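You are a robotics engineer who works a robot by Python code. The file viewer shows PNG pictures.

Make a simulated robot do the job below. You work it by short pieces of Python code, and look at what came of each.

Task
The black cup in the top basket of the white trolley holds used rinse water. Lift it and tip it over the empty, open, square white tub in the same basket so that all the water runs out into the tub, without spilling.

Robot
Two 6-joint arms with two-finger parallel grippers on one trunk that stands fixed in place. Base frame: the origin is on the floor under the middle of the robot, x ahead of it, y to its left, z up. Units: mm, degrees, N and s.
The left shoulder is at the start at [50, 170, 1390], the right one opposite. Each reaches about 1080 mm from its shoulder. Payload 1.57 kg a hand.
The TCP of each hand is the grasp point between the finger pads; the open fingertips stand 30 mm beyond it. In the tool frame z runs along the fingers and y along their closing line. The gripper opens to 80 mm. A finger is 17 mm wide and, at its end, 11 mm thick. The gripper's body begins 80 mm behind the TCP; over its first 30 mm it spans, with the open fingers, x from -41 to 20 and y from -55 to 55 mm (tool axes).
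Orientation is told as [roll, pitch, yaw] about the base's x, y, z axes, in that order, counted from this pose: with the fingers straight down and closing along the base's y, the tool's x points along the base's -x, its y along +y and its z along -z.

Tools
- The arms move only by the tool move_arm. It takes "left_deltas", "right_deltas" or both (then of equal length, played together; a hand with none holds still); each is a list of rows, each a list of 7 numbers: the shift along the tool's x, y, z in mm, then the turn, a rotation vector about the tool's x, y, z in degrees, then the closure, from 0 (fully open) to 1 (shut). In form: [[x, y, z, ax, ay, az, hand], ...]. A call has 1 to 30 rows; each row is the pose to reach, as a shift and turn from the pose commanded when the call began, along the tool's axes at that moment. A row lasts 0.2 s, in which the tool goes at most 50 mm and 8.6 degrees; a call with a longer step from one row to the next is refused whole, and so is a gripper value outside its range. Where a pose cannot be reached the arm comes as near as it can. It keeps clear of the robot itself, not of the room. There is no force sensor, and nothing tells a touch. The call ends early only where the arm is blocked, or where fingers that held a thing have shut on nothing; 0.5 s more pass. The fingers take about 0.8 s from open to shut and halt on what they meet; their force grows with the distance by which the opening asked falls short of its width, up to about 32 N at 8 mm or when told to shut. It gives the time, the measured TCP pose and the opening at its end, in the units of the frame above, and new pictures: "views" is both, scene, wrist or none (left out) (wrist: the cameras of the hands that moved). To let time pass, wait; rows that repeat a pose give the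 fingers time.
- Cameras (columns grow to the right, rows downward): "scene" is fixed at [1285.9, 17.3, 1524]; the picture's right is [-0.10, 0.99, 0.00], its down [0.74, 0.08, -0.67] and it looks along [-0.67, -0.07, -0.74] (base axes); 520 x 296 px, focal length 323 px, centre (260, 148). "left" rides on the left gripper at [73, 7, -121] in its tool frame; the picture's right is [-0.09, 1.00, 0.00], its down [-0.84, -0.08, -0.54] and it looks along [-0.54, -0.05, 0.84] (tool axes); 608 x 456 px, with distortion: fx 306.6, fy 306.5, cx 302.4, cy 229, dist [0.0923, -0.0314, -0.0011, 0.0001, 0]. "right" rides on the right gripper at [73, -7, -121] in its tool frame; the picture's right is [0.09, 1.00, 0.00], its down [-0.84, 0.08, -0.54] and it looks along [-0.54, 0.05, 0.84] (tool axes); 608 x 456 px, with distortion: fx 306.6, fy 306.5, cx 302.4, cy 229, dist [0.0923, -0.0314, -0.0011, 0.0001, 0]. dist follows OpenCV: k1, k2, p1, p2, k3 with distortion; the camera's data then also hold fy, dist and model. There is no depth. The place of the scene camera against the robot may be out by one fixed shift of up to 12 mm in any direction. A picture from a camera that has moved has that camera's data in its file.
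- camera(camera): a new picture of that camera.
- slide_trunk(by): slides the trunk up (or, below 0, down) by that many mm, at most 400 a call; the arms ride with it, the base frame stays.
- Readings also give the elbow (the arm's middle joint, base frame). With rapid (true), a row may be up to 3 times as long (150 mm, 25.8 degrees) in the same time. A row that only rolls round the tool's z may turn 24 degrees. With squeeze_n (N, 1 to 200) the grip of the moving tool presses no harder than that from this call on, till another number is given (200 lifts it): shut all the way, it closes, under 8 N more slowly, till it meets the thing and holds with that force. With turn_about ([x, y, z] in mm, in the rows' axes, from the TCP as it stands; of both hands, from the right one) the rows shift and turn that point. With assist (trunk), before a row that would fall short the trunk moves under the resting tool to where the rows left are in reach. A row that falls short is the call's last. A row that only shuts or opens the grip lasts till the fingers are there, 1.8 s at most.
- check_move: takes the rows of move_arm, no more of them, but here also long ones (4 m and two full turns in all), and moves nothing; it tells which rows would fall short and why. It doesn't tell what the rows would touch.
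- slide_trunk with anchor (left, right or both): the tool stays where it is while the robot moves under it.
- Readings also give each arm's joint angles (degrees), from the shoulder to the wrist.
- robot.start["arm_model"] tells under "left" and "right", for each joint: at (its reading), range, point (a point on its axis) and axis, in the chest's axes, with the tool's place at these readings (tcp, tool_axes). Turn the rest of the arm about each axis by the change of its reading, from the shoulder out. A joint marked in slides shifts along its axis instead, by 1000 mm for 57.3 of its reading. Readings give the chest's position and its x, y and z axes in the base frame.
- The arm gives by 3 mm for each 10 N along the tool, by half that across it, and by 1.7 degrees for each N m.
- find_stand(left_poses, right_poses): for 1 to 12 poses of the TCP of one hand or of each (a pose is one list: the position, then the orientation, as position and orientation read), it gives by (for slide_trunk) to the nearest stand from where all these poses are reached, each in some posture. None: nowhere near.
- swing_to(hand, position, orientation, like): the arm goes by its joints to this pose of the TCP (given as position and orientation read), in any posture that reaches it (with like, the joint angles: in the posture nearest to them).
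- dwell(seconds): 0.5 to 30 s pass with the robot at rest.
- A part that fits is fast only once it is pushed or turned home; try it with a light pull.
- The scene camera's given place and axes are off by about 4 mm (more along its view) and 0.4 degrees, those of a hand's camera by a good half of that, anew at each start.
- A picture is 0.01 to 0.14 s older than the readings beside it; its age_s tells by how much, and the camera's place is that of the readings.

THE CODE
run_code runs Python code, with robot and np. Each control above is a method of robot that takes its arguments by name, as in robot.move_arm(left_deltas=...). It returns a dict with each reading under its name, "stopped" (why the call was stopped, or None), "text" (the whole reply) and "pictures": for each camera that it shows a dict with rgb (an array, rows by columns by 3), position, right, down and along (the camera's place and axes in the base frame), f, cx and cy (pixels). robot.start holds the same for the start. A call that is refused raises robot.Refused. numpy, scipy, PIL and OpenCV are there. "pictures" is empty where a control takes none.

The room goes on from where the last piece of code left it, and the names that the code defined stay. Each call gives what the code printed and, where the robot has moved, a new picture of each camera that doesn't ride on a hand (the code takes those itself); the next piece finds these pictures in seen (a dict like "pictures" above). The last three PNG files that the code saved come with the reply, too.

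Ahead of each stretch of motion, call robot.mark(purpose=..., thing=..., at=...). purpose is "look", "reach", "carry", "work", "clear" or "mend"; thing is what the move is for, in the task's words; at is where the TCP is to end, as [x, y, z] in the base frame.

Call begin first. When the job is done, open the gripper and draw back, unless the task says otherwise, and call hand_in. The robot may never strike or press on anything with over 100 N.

Request:
begin()

```text
The code runs in /workdir/runs/start0.
time: 0.0
left_position: [793.2, 171.3, 1167.0]
left_orientation: [0.0, 0.1, 0.0]
left_grip_width: 80.1
left_joint angles: [0.0, 0.0, 8.4, 11.2, 0.0, -90.0, 0.0]
left_elbow: [690.6, 171.6, 1389.6]
right_position: [633.3, -310.2, 1168.1]
right_orientation: [0.1, 0.2, 0.0]
right_grip_width: 79.8
right_joint angles: [13.5, 0.0, 5.7, 5.7, 0.0, -90.0, -13.5]
right_elbow: [533.3, -286.0, 1389.0]
trunk travel left (down, up): [-895.0, 75.0]
chest position: [2.6, 0.6, 1388.5]
chest axes: [[1.0, 0.0, -0.0015], [0.0, 1.0, 0.0002], [0.0015, -0.0002, 1.0]]
at 0 s; pictures: scene
```

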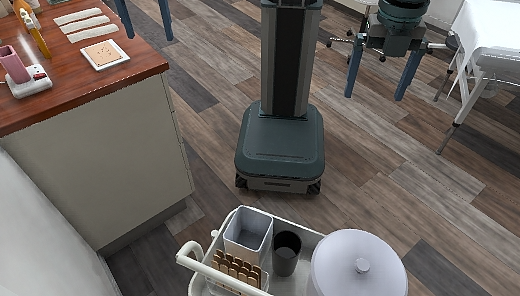

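```python
import json
from PIL import Image
print(robot.start.keys())
print(robot.start['arm_model'])
P={}
for c in ['scene','left','right']:
    r=robot.camera(camera=c)
    p=r['pictures'][c]; P[c]=p
    print(c,{k:v for k,v in p.items() if k!='rgb'})
    im=Image.fromarray(p['rgb'])
    if c=='scene': im=im.resize((1560,888),Image.LANCZOS)
    else: im=im.resize((1216,912),Image.LANCZOS)
    im.save(c+'.png')
```

```text
dict_keys(['stopped', 'text', 'time', 'left_position', 'left_orientation', 'left_grip_width', 'left_joint angles', 'left_elbow', 'right_position', 'right_orientation', 'right_grip_width', 'right_joint angles', 'right_elbow', 'trunk travel left (down, up)', 'chest position', 'chest axes', 'pictures', 'arm_model'])
{'left': {'at': [0.0, 0.0, 8.38, 11.21, 0.0, -89.97, 0.0], 'range': [[-107.0, 107.0], [0.0, 0.0], [0.0, 14.0], [0.0, 14.0], [-164.0, 164.0], [-115.0, 115.0], [-172.0, 172.0]], 'point': [[48.0, 170.3, -109.2], [47.9, 170.3, 0.8], [474.1, 170.3, 1.4], [689.7, 170.3, 1.8], [689.7, 170.3, 1.8], [789.7, 170.3, 1.9], [789.8, 170.3, -63.1]], 'axis': [[-0.0015, 0.0002, 1.0], [0.0, 0.0, 0.0], [1.0, 0.0, 0.0016], [1.0, 0.0, 0.0016], [-1.0, 0.0, -0.0016], [0.0, -1.0, 0.0001], [-0.0021, 0.0001, 1.0]], 'slides': [False, False, True, True, False, False, False], 'tcp': [790.1, 170.3, -218.1], 'tool_axes': [[-1.0, 0.0, -0.0021], [0.0, 1.0, -0.0001], [0.0021, -0.0001, -1.0]]}, 'right': {'at': [13.52, 0.01, 5.68, 5.68, 0.0, -89.97, -13.53], 'range': [[-107.0, 107.0], [0.0, 0.0], [0.0, 14.0], [0.0, 14.0], [-164.0, 164.0], [-115.0, 115.0], [-172.0, 172.0]], 'point': [[48.0, -169.7, -109.2], [47.9, -169.7, 0.8], [416.4, -258.4, 1.4], [532.2, -286.2, 1.6], [532.2, -286.2, 1.6], [629.5, -309.6, 1.8], [629.6, -309.6, -63.2]], 'axis': [[0.0015, -0.0002, -1.0], [0.0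, 0.0, 0.0], [0.9723, -0.2339, 0.0016], [0.9723, -0.2339, 0.0016], [0.9723, -0.2339, 0.0016], [-0.2338, -0.9723, -0.0002], [0.002, -0.0003, -1.0]], 'slides': [False, False, True, True, False, False, False], 'tcp': [629.9, -309.7, -218.2], 'tool_axes': [[-1.0, 0.0, -0.002], [0.0, 1.0, -0.0003], [0.002, -0.0003, -1.0]]}}
scene {'position': array([1285.9,   17.3, 1524. ]), 'right': array([-0.103 ,  0.9947,  0.    ]), 'down': array([ 0.736 ,  0.0762, -0.6727]), 'along': array([-0.6691, -0.0693, -0.7399]), 'f': 322.7, 'cx': 260.0, 'cy': 148.0, 'age_s': 0.113}
left {'position': array([ 721.3,  177.1, 1291.2]), 'right': array([ 9.260e-02,  9.957e-01, -7.000e-04]), 'down': array([ 0.8378, -0.0776,  0.5404]), 'along': array([ 0.538 , -0.0507, -0.8413]), 'f': 306.6, 'cx': 302.4, 'cy': 229.0, 'fy': 306.5, 'dist': array([ 0.0923, -0.0314, -0.0011,  0.0001,  0.    ]), 'model': 'radial', 'age_s': 0.117}
right {'position': array([ 561.6, -316.7, 1290.1]), 'right': array([-9.240e-02,  9.957e-01,  3.000e-04]), 'down': array([0.8376, 0.0775, 0.5407]), 'along': array([ 0.5384,  0.0503, -0.8411]), 'f': 306.6, 'cx': 302.4, 'cy': 229.0, 'fy': 306.5, 'dist': array([ 0.0923, -0.0314, -0.0011,  0.0001,  0.    ]), 'model': 'radial', 'age_s': 0.103}
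at 0 s; pictures: scene.png, left.png, right.png
```

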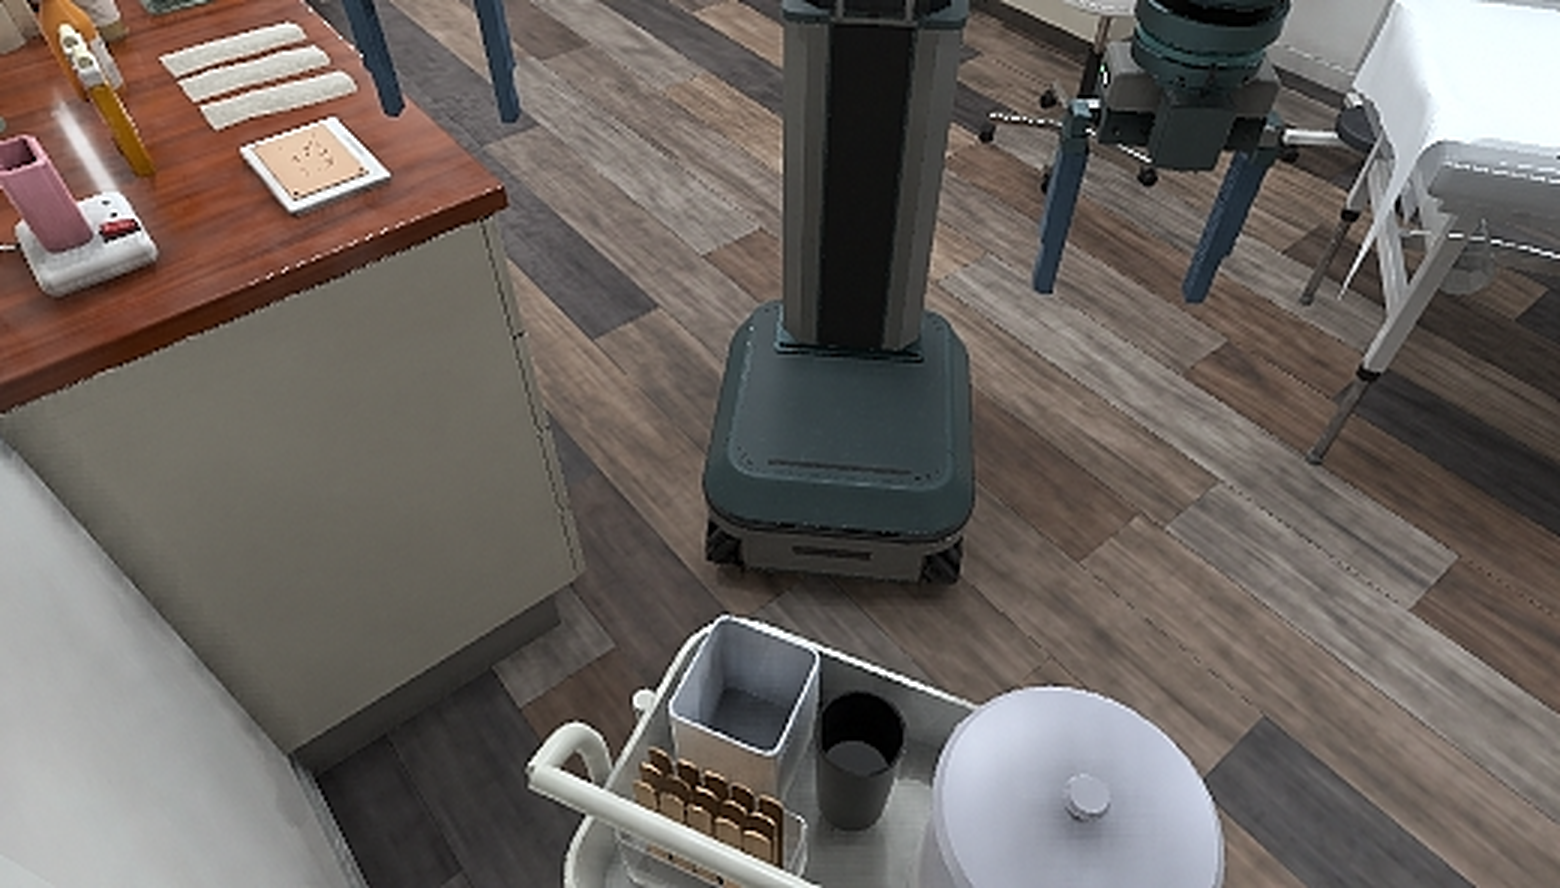

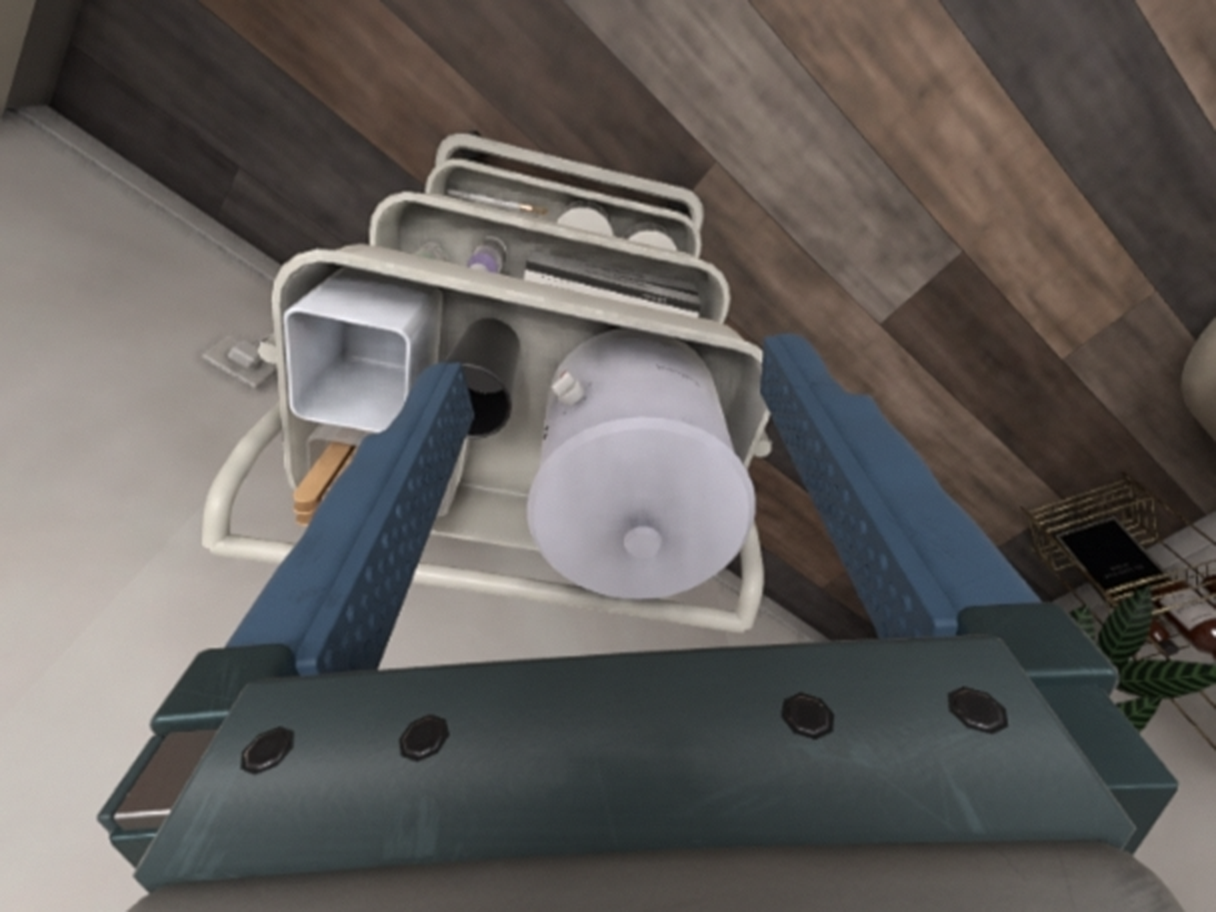

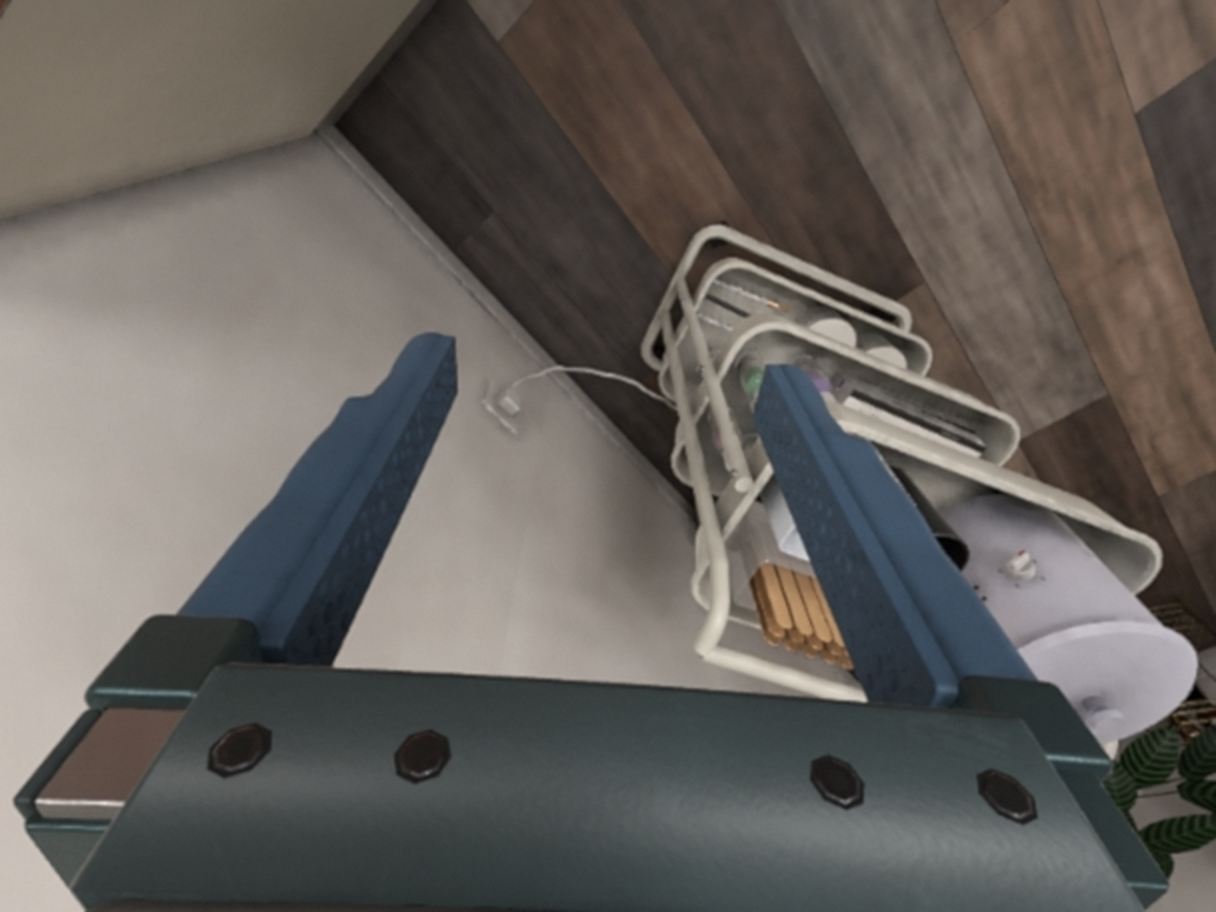

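```python
import cv2
from scipy.spatial.transform import Rotation as Rot
from scipy.optimize import least_squares
def ray(p,u,v):
    fy=p.get('fy',p['f'])
    if 'dist' in p:
        K=np.array([[p['f'],0,p['cx']],[0,fy,p['cy']],[0,0,1]])
        x,y=cv2.undistortPoints(np.array([[[u,v]]],float),K,np.array(p['dist']))[0,0]
    else: x,y=(u-p['cx'])/p['f'],(v-p['cy'])/fy
    d=x*np.array(p['right'])+y*np.array(p['down'])+np.array(p['along'])
    return np.array(p['position'],float),d/np.linalg.norm(d)
def proj(p,X):
    X=np.atleast_2d(X)-np.array(p['position'])
    c=np.stack([X@np.array(p['right']),X@np.array(p['down']),X@np.array(p['along'])],1)
    fy=p.get('fy',p['f'])
    K=np.array([[p['f'],0,p['cx']],[0,fy,p['cy']],[0,0,1]])
    uv,_=cv2.projectPoints(c,np.zeros(3),np.zeros(3),K,np.array(p.get('dist',np.zeros(5)),float))
    return uv[:,0]
def tri(obs):
    A=np.zeros((3,3));b=np.zeros(3);R=[]
    for p,u,v in obs:
        o,d=ray(p,u,v);M=np.eye(3)-np.outer(d,d);A+=M;b+=M@o;R.append((o,M))
    X=np.linalg.solve(A,b)
    return X.round(1),[round(float(np.linalg.norm(M@(X-o))),1) for o,M in R]
def atz(p,u,v,z):
    o,d=ray(p,u,v);return (o+d*(z-o[2])/d[2]).round(1)
def crop(p,box,s,name,pts=None,gamma=1.0,grid=True):
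    x0,y0,x1,y1=box
    a=p['rgb'][y0:y1,x0:x1]
    a=(255*(a/255.)**gamma).astype(np.uint8)
    a=cv2.resize(a,None,fx=s,fy=s,interpolation=cv2.INTER_CUBIC)
    if grid:
      for x in range((x0//10+1)*10,x1,10):
        X=int((x-x0+.5)*s); cv2.line(a,(X,0),(X,8),(255,255,0),1)
        if x%20==0: cv2.putText(a,str(x),(X-14,22),0,.45,(255,255,0),1)
      for y in range((y0//10+1)*10,y1,10):
        Y=int((y-y0+.5)*s); cv2.line(a,(0,Y),(8,Y),(255,255,0),1); cv2.putText(a,str(y),(10,Y+5),0,.45,(255,255,0),1)
    if pts is not None:
        for u,v in pts: cv2.circle(a,(int(round((u-x0+.5)*s-.5)),int(round((v-y0+.5)*s-.5))),1,(255,0,0),-1)
    Image.fromarray(a).save(name)
def avg(c,n=8):
    L=[robot.camera(camera=c)['pictures'][c] for i in range(n)]
    p=dict(L[-1]);p['rgb']=np.mean([l['rgb'] for l in L],0).round().astype(np.uint8);return p
S0=avg('scene');L0=avg('left');R0=avg('right')
crop(S0,(200,196,340,296),10,'a.png',gamma=.7)
crop(L0,(130,110,300,280),7,'b.png',gamma=.7)
crop(R0,(340,170,608,380),5,'c.png',gamma=.7)
```

```text
at 0 s; pictures: a.png, b.png, c.png
```

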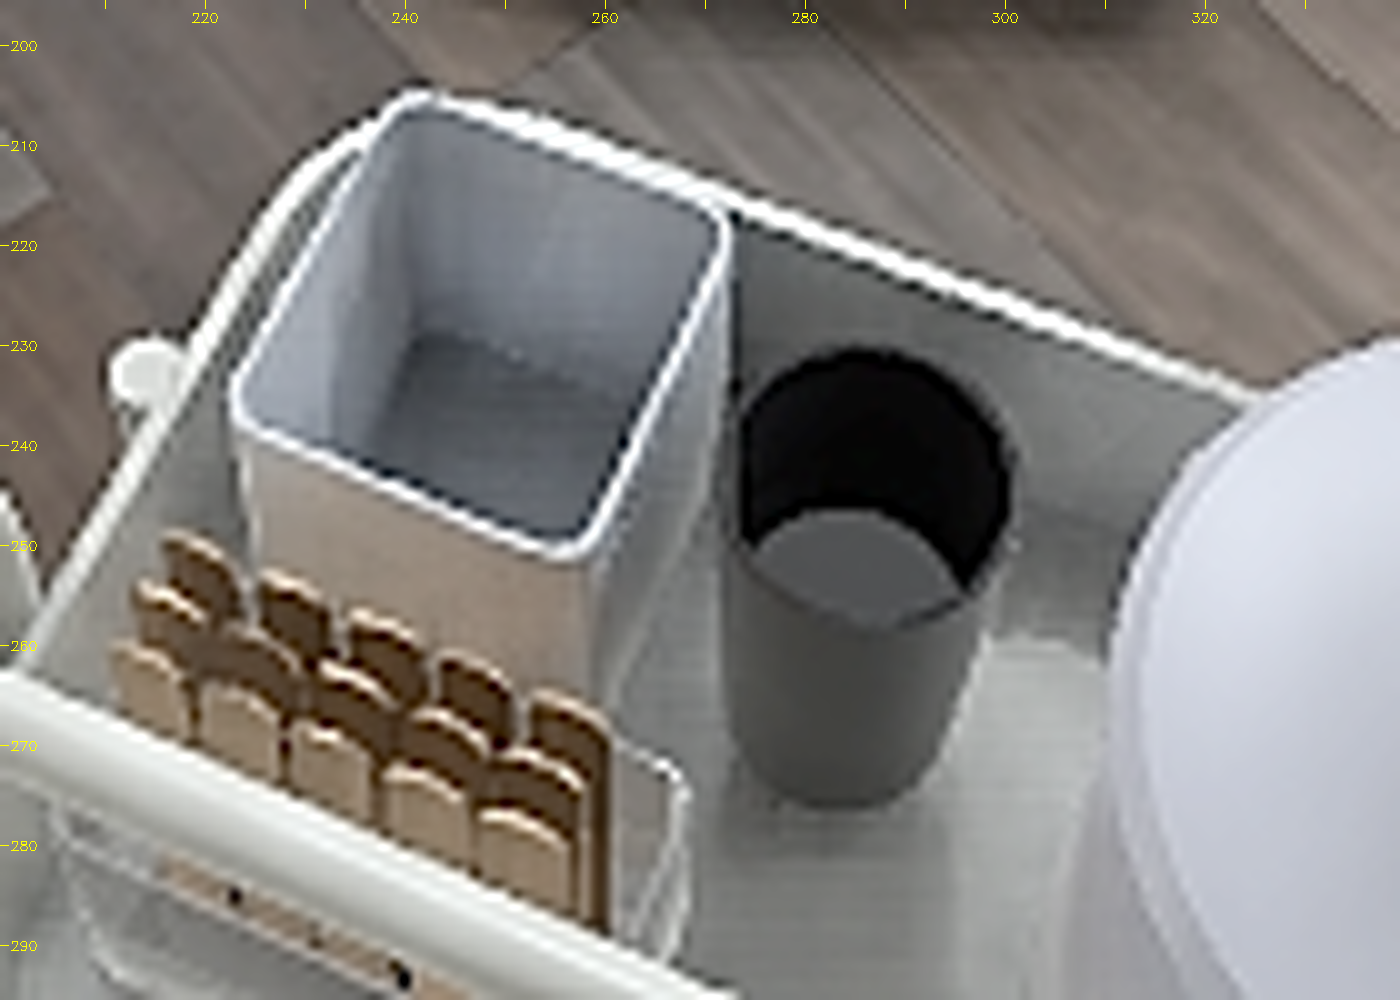

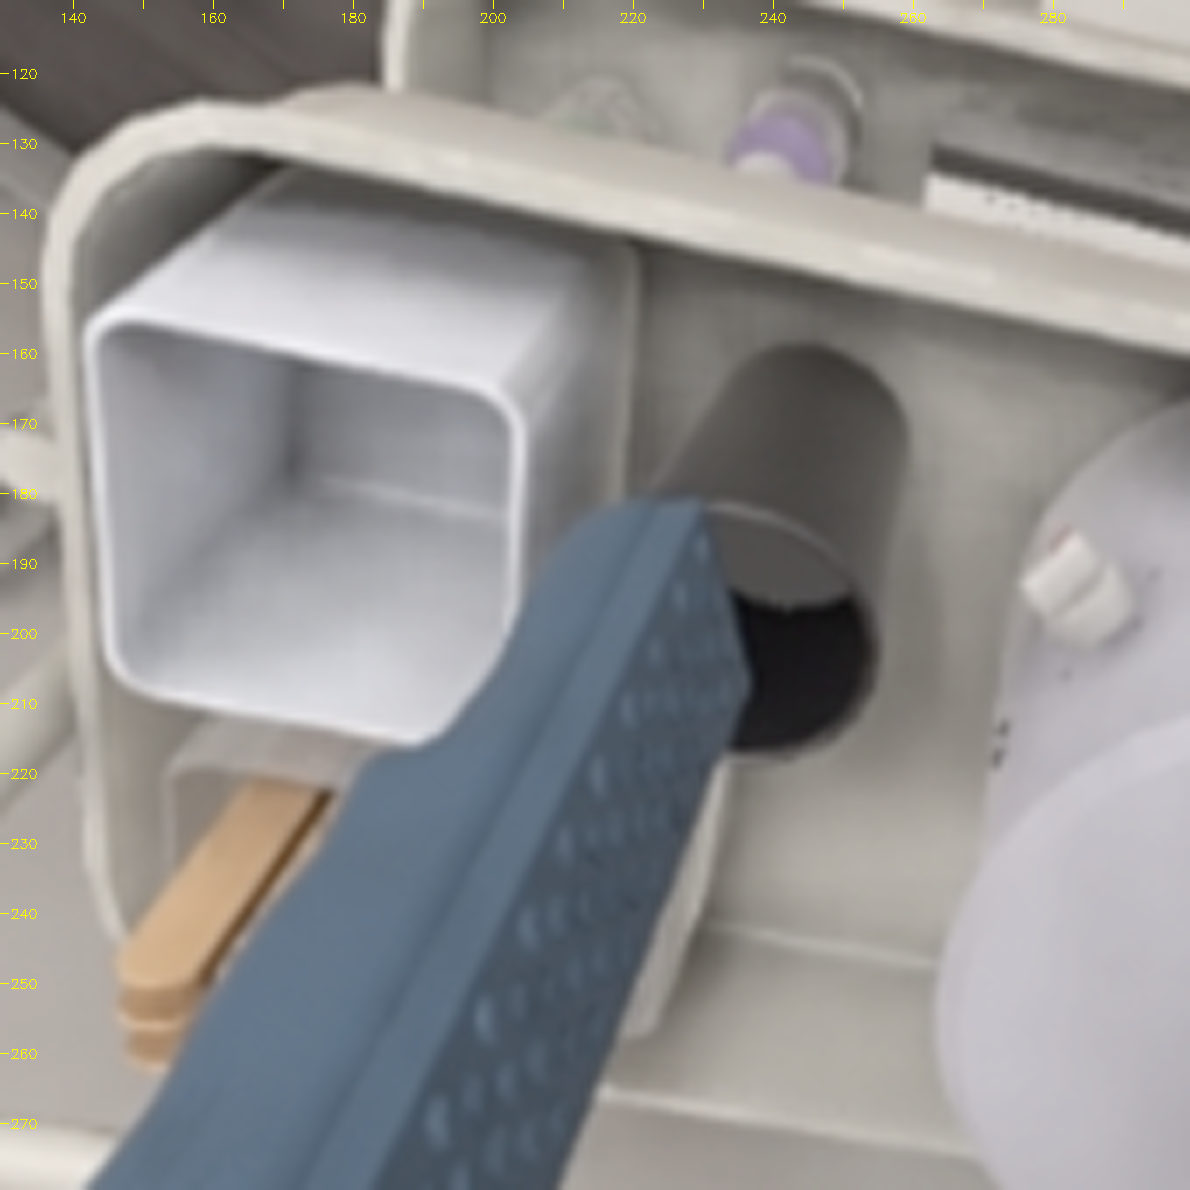

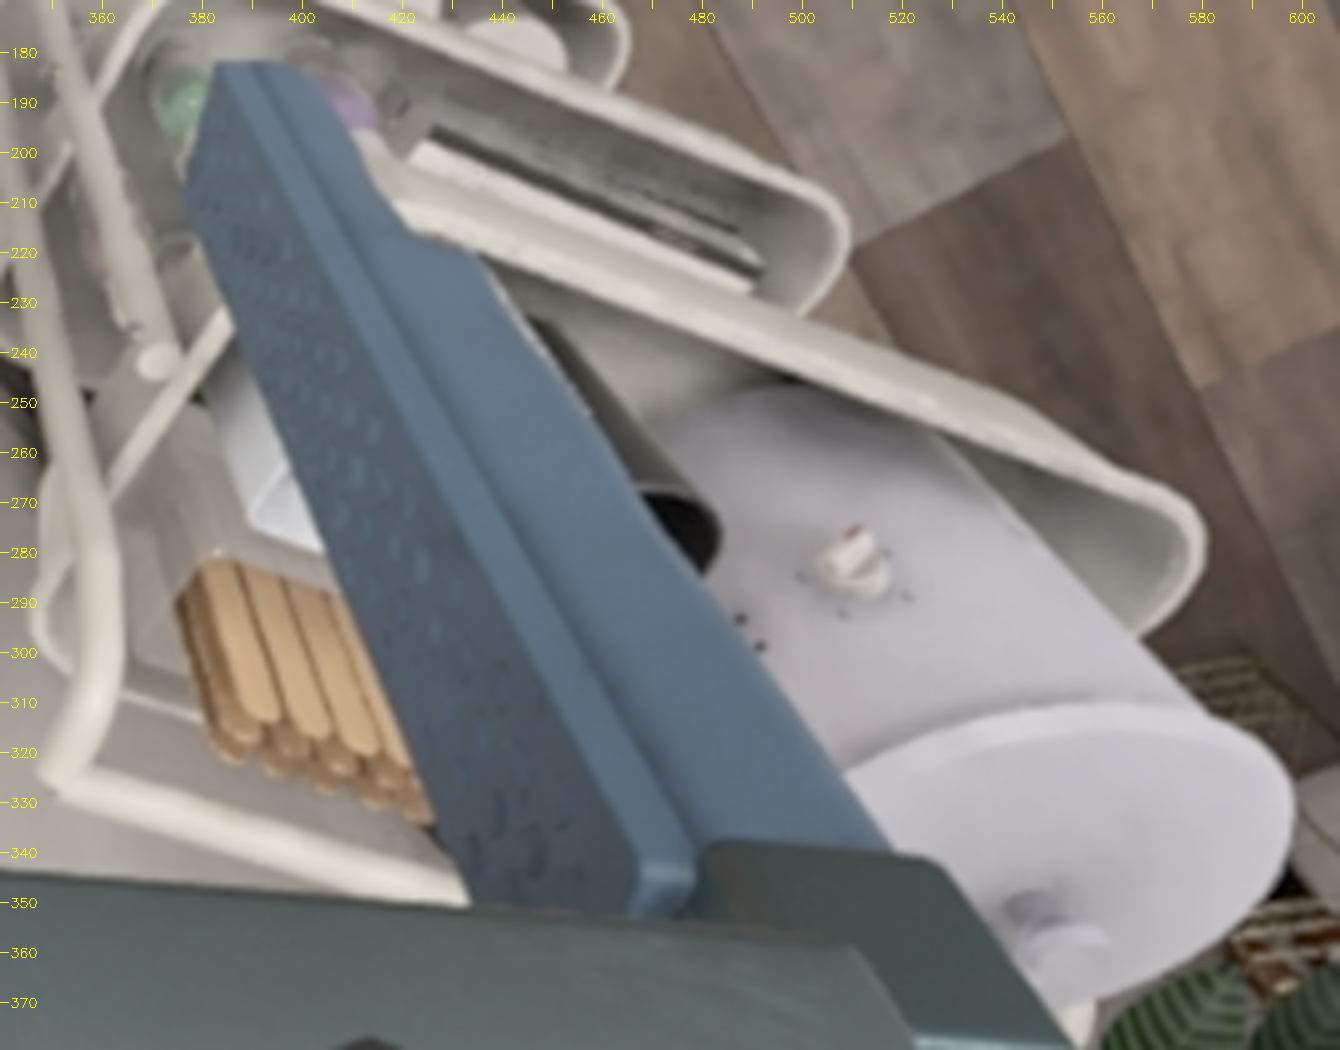

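```python
def sa(x,y): return (S0,200+x/10-.5,196+y/10-.5)
def lb(x,y): return (L0,130+x/7-.5,110+y/7-.5)
def rc(x,y): return (R0,340+x/5-.5,170+y/5-.5)
def s3(x,y): return (S0,x/3-.5,y/3-.5)
def l2(x,y): return (L0,x/2-.5,y/2-.5)
def r2(x,y): return (R0,x/2-.5,y/2-.5)
print('tub near -y',tri([sa(412,97),lb(103,327)]))
print('tub near +y',tri([sa(722,218),lb(508,402)]))
print('tub far -y',tri([sa(240,412),lb(122,680),rc(255,520)]))
print('cup rim c',tri([sa(874,485),lb(745,635)]))
print('knob',tri([s3(1088,795),l2(643,542),rc(1065,948)]))
print('post',tri([sa(145,370),l2(266,351),rc(155,362)]))
print('handle corner',tri([s3(536,778),l2(213,545),rc(55,780)]))
print('dial',tri([lb(1062,540),rc(853,533)]))
print('lamp',tri([lb(1003,730),rc(741,619)]),tri([lb(997,758),rc(760,646)]))
print('stick',tri([sa(195,545),lb(160,985),rc(258,720)]))
```

```text
tub near -y (array([860.9, -74.2, 837.6]), [0.7, 0.7])
tub near +y (array([885. ,   4.8, 834.7]), [0.7, 0.7])
tub far -y (array([ 945.7, -105.6,  829.2]), [2.6, 2.5, 2.6])
cup rim c (array([948. ,  44. , 831.6]), [0.0, 0.0])
knob (array([1025.8,  177.9,  933.4]), [3.7, 1.6, 3.0])
post (array([ 910.3, -141.3,  774.6]), [3.0, 1.7, 2.9])
handle corner (array([1031.4, -178. ,  888.8]), [2.2, 1.6, 1.9])
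dial (array([933.1, 121.9, 822.9]), [1.0, 1.0])
lamp (array([983.4, 100.3, 821.7]), [1.4, 1.4]) (array([983.1, 100. , 836.5]), [1.2, 1.2])
stick (array([1002.3, -100.4,  877.3]), [3.8, 3.6, 4.3])
at 0 s; pictures: none, as the robot has not moved
```

```python
def fitcirc(obs,x0,fix={}):
    names=['x','y','z','r'];fr=[i for i in range(4) if names[i] not in fix]
    def full(q):
        a=np.array(x0,float)
        for k,v in fix.items(): a[names.index(k)]=v
        a[fr]=q;return a
    def res(q):
        a=full(q);o_=[]
        for p,u,v in obs:
            o,d=ray(p,u,v);X=o+d*(a[2]-o[2])/d[2];o_.append(np.hypot(*(X[:2]-a[:2]))-a[3])
        return o_
    s=least_squares(res,np.array(x0,float)[fr]);return full(s.x).round(1),np.round(s.fun,1)
rim=[sa(865,345),sa(770,378),sa(733,450),sa(740,545),sa(800,603),sa(885,626),sa(970,595),sa(1018,500),sa(985,405),
     lb(720,506),lb(790,523),lb(850,573),lb(878,655),lb(850,722),lb(770,760),rc(670,487),rc(722,537),rc(708,574)]
print('rim',fitcirc(rim,[948,44,832,32]))
bot=[sa(735,745),sa(775,793),sa(845,811),sa(905,793),sa(937,755),lb(755,360),lb(805,342),lb(860,358),lb(900,405),lb(908,445)]
print('bot',fitcirc(bot,[948,44,732,28]))
wat=[sa(755,548),sa(790,517),sa(850,505),sa(915,526),sa(962,588),lb(738,592),lb(790,607),lb(850,596)]
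print('water',fitcirc(wat,[948,44,780,28]))
lid=[s3(934,810),s3(960,728),s3(1050,686),s3(1140,718),s3(1205,790),s3(1223,860),l2(529,505),l2(570,440),l2(640,418),l2(720,442),l2(755,505),l2(720,570),l2(645,598),l2(565,573),rc(1130,702),rc(1295,810),rc(950,733),rc(1200,940)]
print('lid',fitcirc(lid,[1025,178,900,90]))
for z in [770,780,790,800]:
    print(z,'front rim',atz(*sa(800,220),z),atz(*sa(1240,395),z),'|',atz(*lb(300,135),z),atz(*lb(1100,325),z),'|',atz(*rc(600,280),z),atz(*rc(1100,470),z))
for n,o in [('a',sa(412,97)),('b',sa(722,218)),('c',sa(575,552)),('d',sa(240,412))]: print(n,atz(*o,833))
for n,o in [('a',lb(103,327)),('b',lb(508,402)),('d',lb(122,680))]: print(n,atz(*o,833))
for z in [0]: print('counter foot',atz(*s3(560,622),z),atz(*s3(315,775),z))
for z in [850,900,950]: print('counter',atz(*s3(505,190),z),atz(*s3(0,385),z),atz(*s3(310,0),z))
```

```text
rim (array([947.6,  41.9, 829.6,  33.3]), array([ 2.2,  0.7, -2.2, -1.2, -1.4, -0.2,  0.8,  1.7,  2.2, -1.2, -1.3,
       -1.2,  0.3,  1.8,  3. ,  2.8, -3. , -3.7]))
bot (array([948.5,  41.5, 706.9,  27.4]), array([ 0.2,  0. , -0.6,  0.5,  1.1, -0.6,  0.5,  0.4, -0.6, -1. ]))
water (array([947.7,  42.6, 760.6,  28.6]), array([-0.1,  0.2, -0.2,  0.1,  0. ,  0.2, -0.2,  0. ]))
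lid (array([1025.8,  178.3,  901.5,   90.5]), array([-2.1, -1.4,  3. ,  1.7,  2.4,  2.7,  0.6, -1.1, -2.2, -3.3, -2. ,
       -0.8,  2.2, -0.1,  2.3, -1.5,  1.4, -1.8]))
770 front rim [845.5  23.5 770. ] [884.1 137.6 770. ] | [840.7 -48.4 770. ] [901.3 132.4 770. ] | [858.2  20.4 770. ] [930.6 252.5 770. ]
780 front rim [851.3  23.4 780. ] [889.4 136.  780. ] | [838.4 -44.1 780. ] [897.8 133.2 780. ] | [852.5  14.  780. ] [923.5 241.6 780. ]
790 front rim [857.2  23.3 790. ] [894.7 134.4 790. ] | [836.1 -39.8 790. ] [894.4 134.1 790. ] | [846.8   7.5 790. ] [916.4 230.6 790. ]
800 front rim [863.   23.2 800. ] [900.1 132.8 800. ] | [833.9 -35.5 800. ] [890.9 134.9 800. ] | [841.1   1.  800. ] [909.3 219.7 800. ]
a [857.6 -75.4 833. ]
b [883.7   4.1 833. ]
c [971.6 -22.  833. ]
d [ 945.8 -102.9  833. ]
a [862.5 -76.  833. ]
b [885.8   4.8 833. ]
d [ 946.6 -104.   833. ]
counter foot [ 382.4 -482.7    0. ] [ 705.5 -804.9    0. ]
counter [ 286.4 -430.4  850. ] [ 675.6 -829.7  850. ] [-213.9 -904.9  850. ]
counter [ 360.6 -397.1  900. ] [ 720.8 -766.9  900. ] [-102.7 -836.5  900. ]
counter [ 434.7 -363.9  950. ] [ 766.1 -704.1  950. ] [   8.6 -768.1  950. ]
at 0 s; pictures: none, as the robot has not moved
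```

```python
for dz in [20,50,100,200,350,-50]:
    r=robot.check_move(left_deltas=[[0,0,dz,0,0,0,0]])
    print(dz,r['text'])
print(r.keys())
```

```text
20 left hand would fall short: row 1 (row 1: the arm can't take that pose from this posture; short by 20.0 mm and 0.0 degrees; no clear posture reaches the last pose from here; with assist the robot looks for a place from which the rows are in reach)
50 left hand would fall short: row 1 (row 1: the arm can't take that pose from this posture; short by 50.0 mm and 0.0 degrees; the last pose is in reach with the trunk moved by -50.0 mm; with assist the robot looks for a place from which the rows are in reach)
100 left hand would fall short: row 1 (row 1: the arm can't take that pose from this posture; short by 100.0 mm and 0.0 degrees; the last pose is in reach with the trunk moved by -100.0 mm; with assist the robot looks for a place from which the rows are in reach)
200 left hand would fall short: row 1 (row 1: the arm can't take that pose from this posture; short by 200.0 mm and 0.0 degrees; the last pose is in reach with the trunk moved by -200.0 mm; with assist the robot looks for a place from which the rows are in reach)
350 left hand would fall short: row 1 (row 1: the arm can't take that pose from this posture; short by 350.0 mm and 0.0 degrees; the last pose is in reach with the trunk moved by -350.0 mm; with assist the robot looks for a place from which the rows are in reach)
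-50 left hand would fall short: row 1 (row 1: the arm can't take that pose from this posture; short by 50.0 mm and 0.0 degrees; the last pose is in reach with the trunk moved by 50.0 mm; with assist the robot looks for a place from which the rows are in reach)
dict_keys(['stopped', 'text', 'left hand would fall short', 'pictures'])
at 0 s; pictures: scene
```

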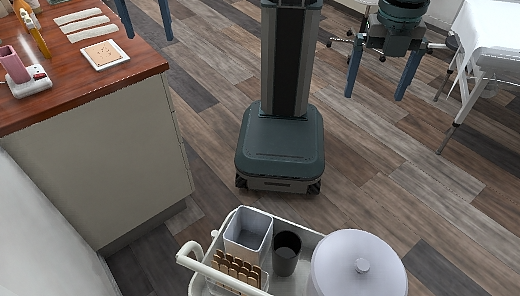

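```python
R0m=np.diag([-1.,1,-1])
def Rm(rpy): return Rot.from_euler('xyz',rpy,degrees=True).as_matrix()@R0m
def rpy(R): return Rot.from_matrix(R@R0m).as_euler('xyz',degrees=True)
st=robot.start
pL=np.array(st['left_position']);RL=Rm(st['left_orientation'])
def tool_at_x(o,x):
    a,d=ray(*o);a=RL.T@(a-pL);d=RL.T@d
    return (a+d*(x-a[0])/d[0]).round(1)
print('cam in tool',RL.T@(L0['position']-pL))
for n,o in [('tip inner',lb(702,500)),('tip mid',lb(655,502)),('tip outer',lb(620,505)),('o',lb(555,548)),('o',lb(520,600)),('o',lb(490,680)),('step0',lb(430,742)),('step1',lb(365,762)),('o',lb(320,840)),('o',lb(200,1010)),('o',lb(90,1185)),('root',l2(228,647)),('in',lb(330,1185))]:
    print(n,tool_at_x(o,8.5),tool_at_x(o,5))
crop(S0,(320,0,460,110),9,'a.png',gamma=.7)
crop(L0,(60,160,260,360),6,'b.png',gamma=.6)
crop(L0,(250,150,330,240),12,'c.png',gamma=1.3)
```

```text
cam in tool [  72.11666027    5.8        -124.07432172]
tip inner [  8.5 -39.   27.7] [  5.  -41.4  36.1]
tip mid [  8.5 -42.6  28. ] [  5.  -45.3  36.4]
tip outer [  8.5 -45.3  28. ] [  5.  -48.1  36.4]
o [  8.5 -48.5  21. ] [  5.  -51.5  28.9]
o [  8.5 -48.8  12.5] [  5.  -51.8  20. ]
o [  8.5 -47.5   0.7] [  5.  -50.5   7.5]
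step0 [  8.5 -49.1  -7.1] [  5.  -52.1  -0.7]
step1 [  8.5 -52.5  -9.1] [  5.  -55.7  -2.7]
o [  8.5 -52.1 -18. ] [  5.  -55.3 -12.1]
o [  8.5 -52.6 -34.1] [  5.  -55.8 -29.1]
o [  8.5 -52.3 -47.4] [  5.  -55.5 -43.2]
root [  8.5 -52.1 -65.1] [  5.  -55.3 -61.9]
in [  8.5 -40.7 -48.7] [  5.  -43.3 -44.6]
at 0 s; pictures: a.png, b.png, c.png
```

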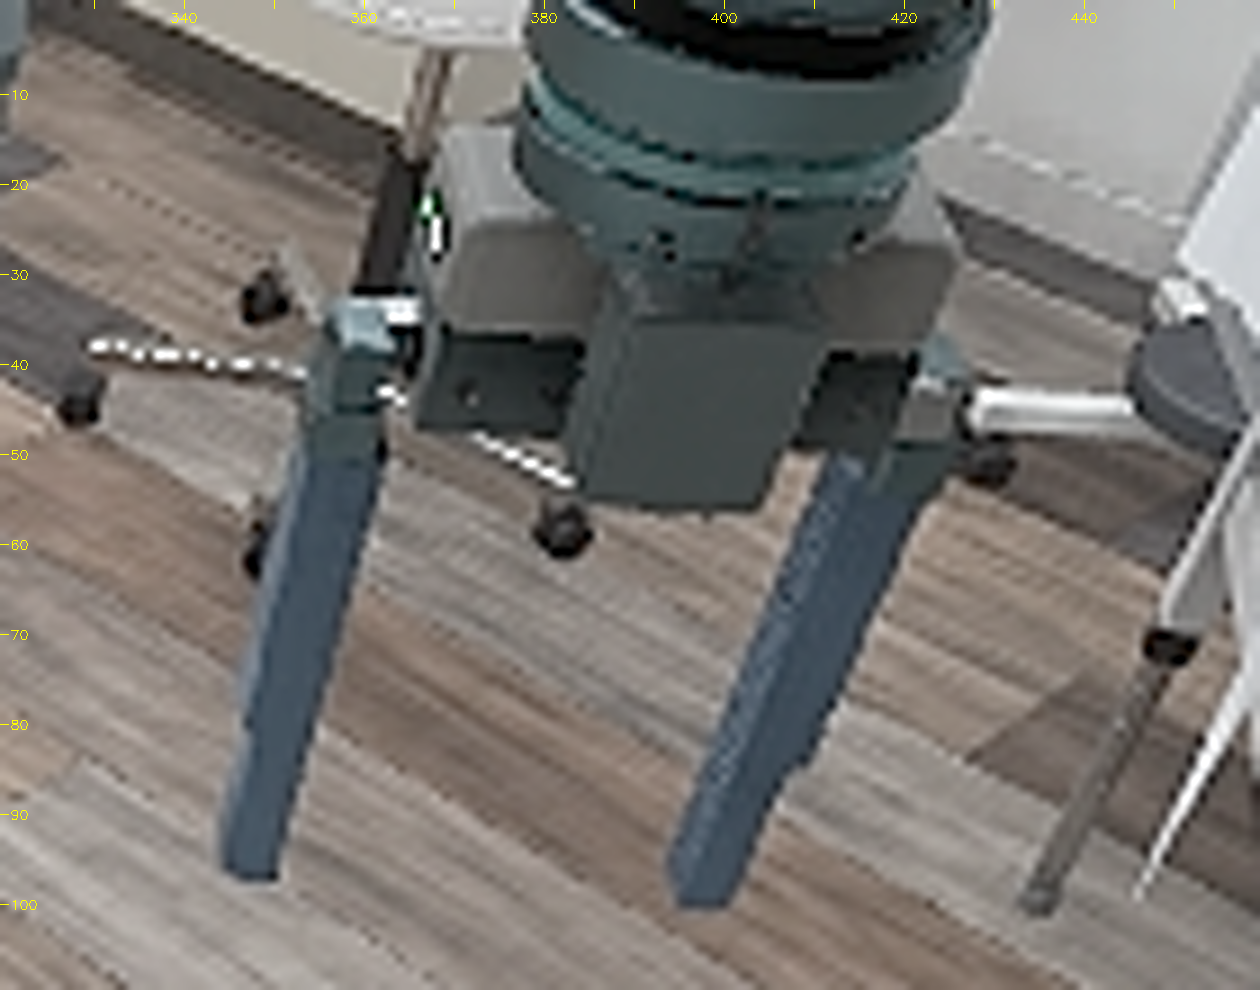

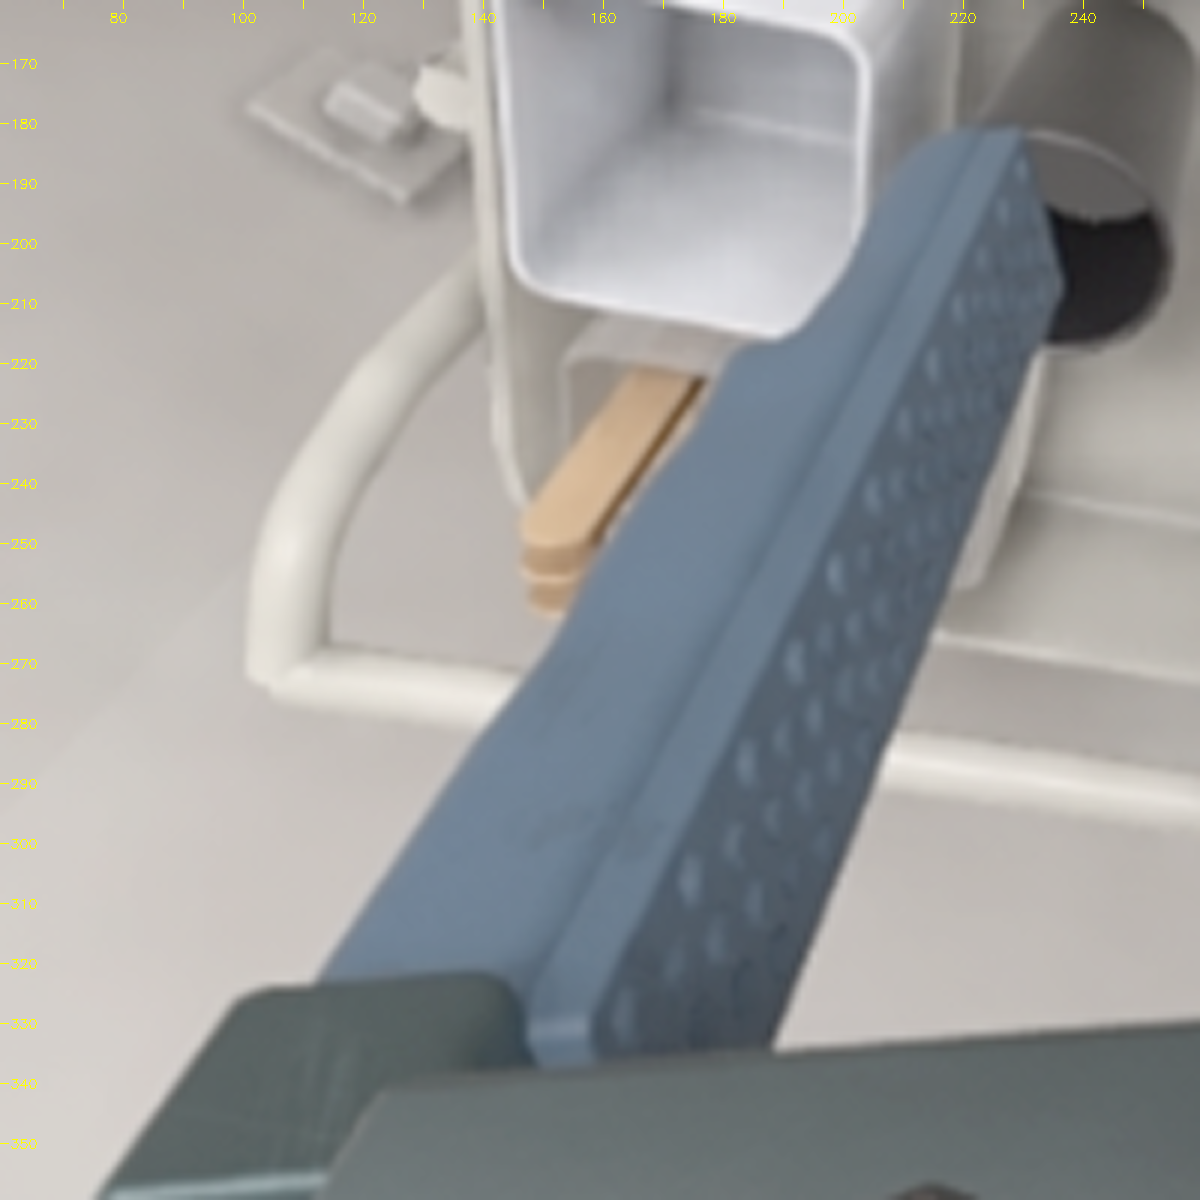

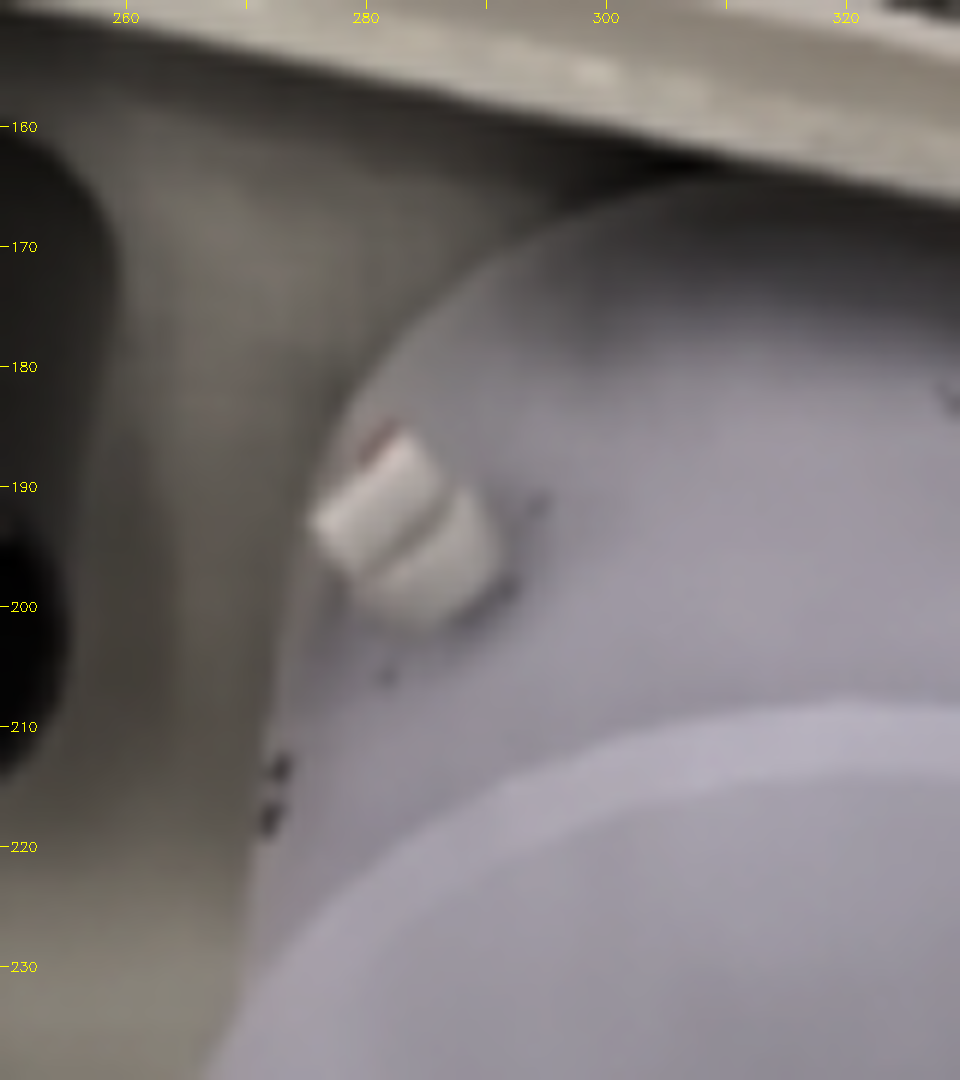

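```python
SH=np.array([50.6,170.9]); LT=220.
def Rax(a,deg): return Rot.from_rotvec(np.array(a,float)*np.radians(deg)).as_matrix()
def Rq(q1,q5,q6,q7):
    return Rax([0,0,1],q1)@Rax([-1,0,0],q5)@Rax([0,-1,0],q6+90)@Rax([0,0,1],q7)@R0m
def Rtool(az,th,ph):
    # camera-up frame: z along heading az, pitched th below level, rolled ph about z
    B=np.array([[0,0,1.],[0,-1,0],[1,0,0]])
    return Rax([0,0,1],az)@Rax([0,1,0],th)@B@Rax([0,0,1],ph)
def ik(p,R):
    w=p-LT*R[:,2]; d=w[:2]-SH; q1=np.degrees(np.arctan2(d[1],d[0])); ext=np.hypot(*d)
    z=Rax([0,0,1],-q1)@R[:,2]
    q6=-np.degrees(np.arccos(z[0])); q5=np.degrees(np.arctan2(-z[1],-z[2]))
    M=(Rq(q1,q5,q6,0)@R0m).T@R@R0m
    q7=np.degrees(np.arctan2(M[1,0],M[0,0]))
    return np.array([q1,ext,q5,q6,q7,w[2]])
def fk(q):
    R=Rq(q[0],q[2],q[3],q[4]);a=np.radians(q[0])
    w=np.array([SH[0]+q[1]*np.cos(a),SH[1]+q[1]*np.sin(a),q[5]])
    return w+LT*R[:,2],R
def ease(n,a=.2):
    t=np.linspace(0,1,2001);v=np.minimum(1,np.minimum(t,1-t)/a);s=np.cumsum(v);s/=s[-1]
    return np.interp(np.arange(1,n+1)/n,t,s)
def mkrows(poses,grip):
    p0,R0_=CMD; g=np.broadcast_to(grip,len(poses))
    return [list(map(float,[*(R0_.T@(p-p0)),*Rot.from_matrix(R0_.T@R).as_rotvec(degrees=True),gi])) for (p,R),gi in zip(poses,g)]
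def steps(poses):
    A=[CMD]+list(poses)
    return max(np.linalg.norm(a[0]-b[0]) for a,b in zip(A,A[1:])),max(np.degrees(Rot.from_matrix(a[1].T@b[1]).magnitude()) for a,b in zip(A,A[1:]))
CMD=(np.array([792.6,171.,1168.5]),R0m.copy())
AZ,TH=-23.,30.
hd=lambda az:np.array([np.cos(np.radians(az)),np.sin(np.radians(az)),0])
q0=ik(*CMD);print(q0)
Rg=Rtool(AZ,TH)
p1=np.array([948,42,q0[5]-LT*np.sin(np.radians(TH))])-88*hd(AZ)
q1=ik(p1,Rg);print(q1,p1,rpy(Rg))
poses=[fk(q0+(q1-q0)*s) for s in ease(24,.17)]
print(steps(poses))
rows=mkrows(poses,0.11)
print(robot.check_move(left_deltas=rows)['text'])
```

```text
[ 7.72180312e-03  7.42000007e+02 -0.00000000e+00 -9.00000000e+01
 -7.72180312e-03  1.38850000e+03]
Traceback (most recent call last):
  File "code7", line 34, in <module>
    Rg=Rtool(AZ,TH)
TypeError: Rtool() missing 1 required positional argument: 'ph'
at 0 s; pictures: none, as the robot has not moved
```

```python
Rg=Rtool(AZ,TH,0)
p1=np.array([948,42,q0[5]-LT*np.sin(np.radians(TH))])-88*hd(AZ)
q1=ik(p1,Rg);print(q1,p1,rpy(Rg));print(Rg)
poses=[fk(q0+(q1-q0)*s) for s in ease(24,.17)]
print(steps(poses))
rows=mkrows(poses,0.11)
print(robot.check_move(left_deltas=rows)['text'])
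print(np.round([p for p,R in poses[::3]]))
Image.fromarray(cv2.resize((255*(S0['rgb']/255.)**.7).astype(np.uint8),None,fx=3,fy=3,interpolation=cv2.INTER_CUBIC)).save('a.png')
# where the idle right hand will ride down to
pts=np.array([[633,-310,z] for z in range(640,1180,20)]+[[50+583*t,-170-140*t,915] for t in np.linspace(0,1,30)],float)
crop(S0,(0,0,520,296),3,'a.png',pts=proj(S0,pts),gamma=.7,grid=False)
```

```text
[  -1.79345003  641.33000259   32.06865499  -36.1592374   142.18811082
 1388.5       ] [ 866.9955729    76.38433931 1278.5       ] [  0.  60. 157.]
[[ 0.46025243 -0.39073113  0.79718059]
 [-0.19536556 -0.92050485 -0.33838308]
 [ 0.8660254   0.         -0.5       ]]
(np.float64(9.065114784681121), np.float64(8.750666526770042))
every row is in reach
[[ 793.  170. 1169.]
 [ 803.  157. 1170.]
 [ 818.  135. 1177.]
 [ 832.  116. 1189.]
 [ 845.   99. 1206.]
 [ 855.   87. 1228.]
 [ 863.   79. 1252.]
 [ 866.   76. 1274.]]
at 0 s; pictures: scene, a.png
```

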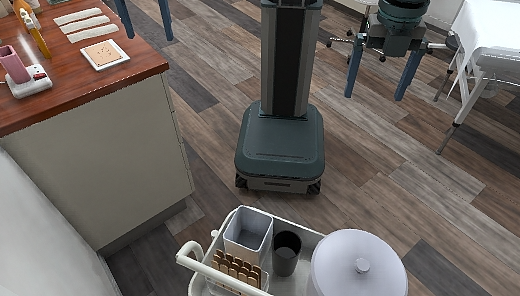

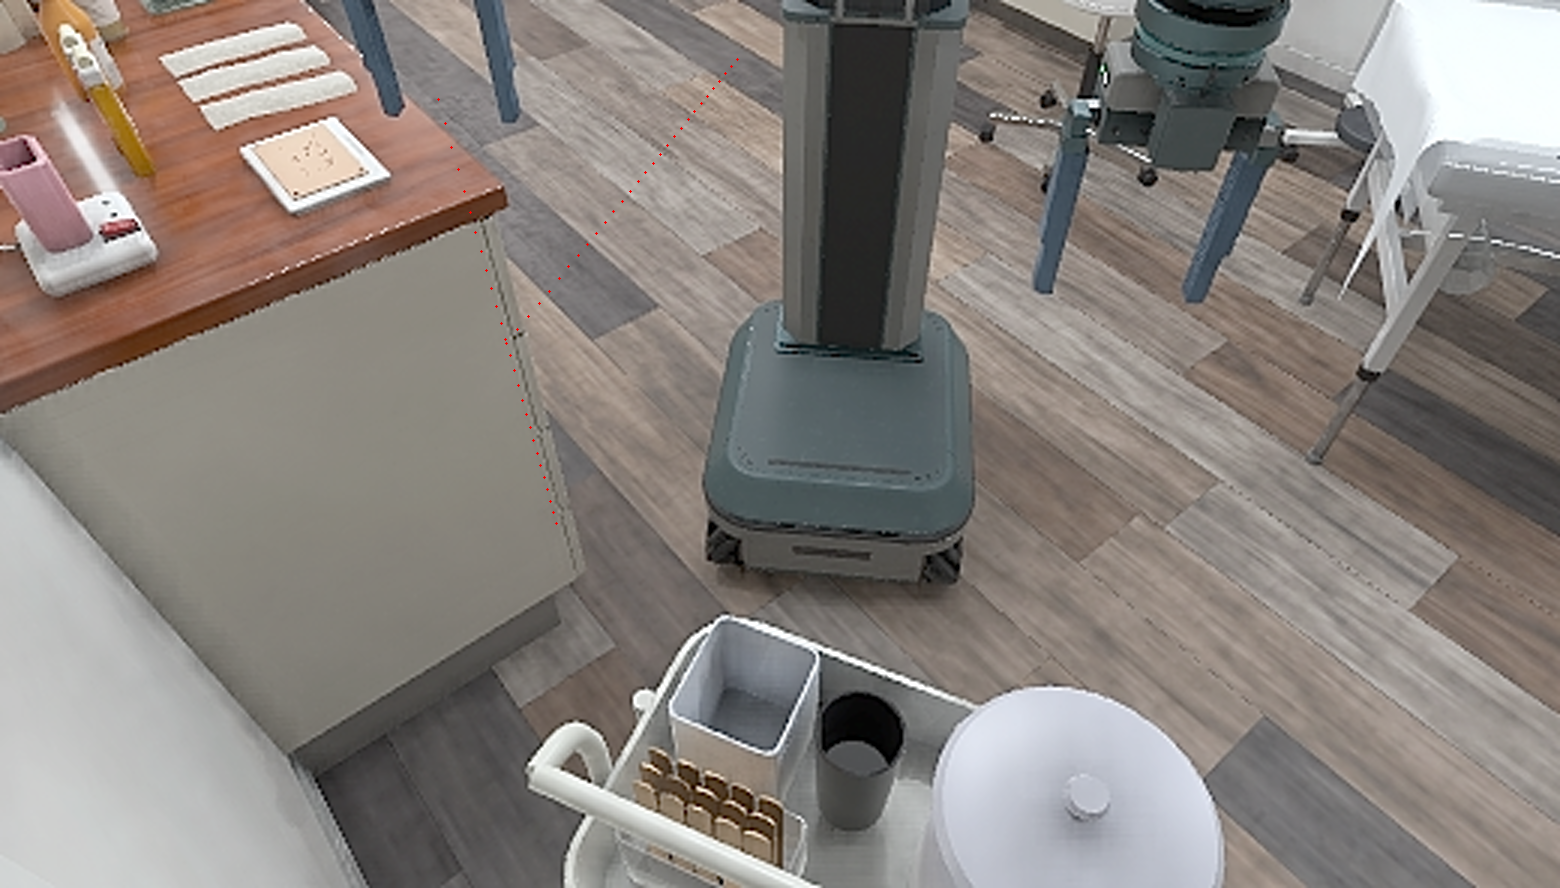

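```python
def show(r):
    print(r['stopped'],r['time'],r['left_position'],r['left_orientation'],r['left_grip_width'],r['left_joint angles'],r['chest position'])
def go(poses,grip,**k):
    global CMD,LAST
    rows=mkrows(poses,grip)
    r=robot.move_arm(left_deltas=rows,**k);CMD=(poses[-1][0].copy(),poses[-1][1].copy());LAST=r;show(r);print('cmd',CMD[0].round(1),rpy(CMD[1]).round(1));return r
def trunk(by):
    global CMD,LAST
    r=robot.slide_trunk(by=float(by));CMD=(CMD[0]+[0,0,by],CMD[1]);LAST=r;show(r);print('cmd',CMD[0].round(1));return r
poses=[fk(q0+(q1-q0)*s) for s in ease(25,.17)]
robot.mark(purpose='reach',thing='black cup',at=[939,46,815])
r=go(poses,0.11)
if r['stopped'] is None:
    L1=avg('left',4)
    r=trunk(-370)
    L2=avg('left',6)
    crop(L1,(0,0,608,456),2,'a.png',gamma=.8,grid=False)
    crop(L2,(0,0,608,456),2,'b.png',gamma=.8,grid=False)
print(r['text'])
```

```text
None 5.5 [868.0, 75.8, 1277.3] [-0.2, 59.8, 156.7] 70.8 [-1.8, 0.0, 5.6, 8.2, 32.0, -36.2, 142.1] [2.4, 0.5, 1389.0]
cmd [ 867.    76.4 1278.5] [  0.  60. 157.]
None 10.0 [867.5, 75.6, 907.4] [-0.2, 59.8, 156.5] 70.8 [-1.8, 0.0, 5.6, 8.2, 32.1, -36.1, 142.0] [2.2, -1.6, 1018.8]
cmd [867.   76.4 908.5]
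time: 10.0
left_position: [867.5, 75.6, 907.4]
left_orientation: [-0.2, 59.8, 156.5]
left_grip_width: 70.8
left_joint angles: [-1.8, 0.0, 5.6, 8.2, 32.1, -36.1, 142.0]
left_elbow: [589.2, 150.9, 1019.0]
right_position: [633.8, -310.9, 797.4]
right_orientation: [0.1, 0.2, 0.0]
right_grip_width: 79.8
right_joint angles: [13.5, 0.0, 5.7, 5.7, 0.0, -90.0, -13.5]
right_elbow: [533.6, -287.9, 1022.7]
trunk travel left (down, up): [-525.0, 445.0]
chest position: [2.2, -1.6, 1018.8]
chest axes: [[1.0, 0.0, -0.0015], [0.0, 1.0, 0.0003], [0.0015, -0.0003, 1.0]]
at 10 s; pictures: scene, a.png, b.png
```

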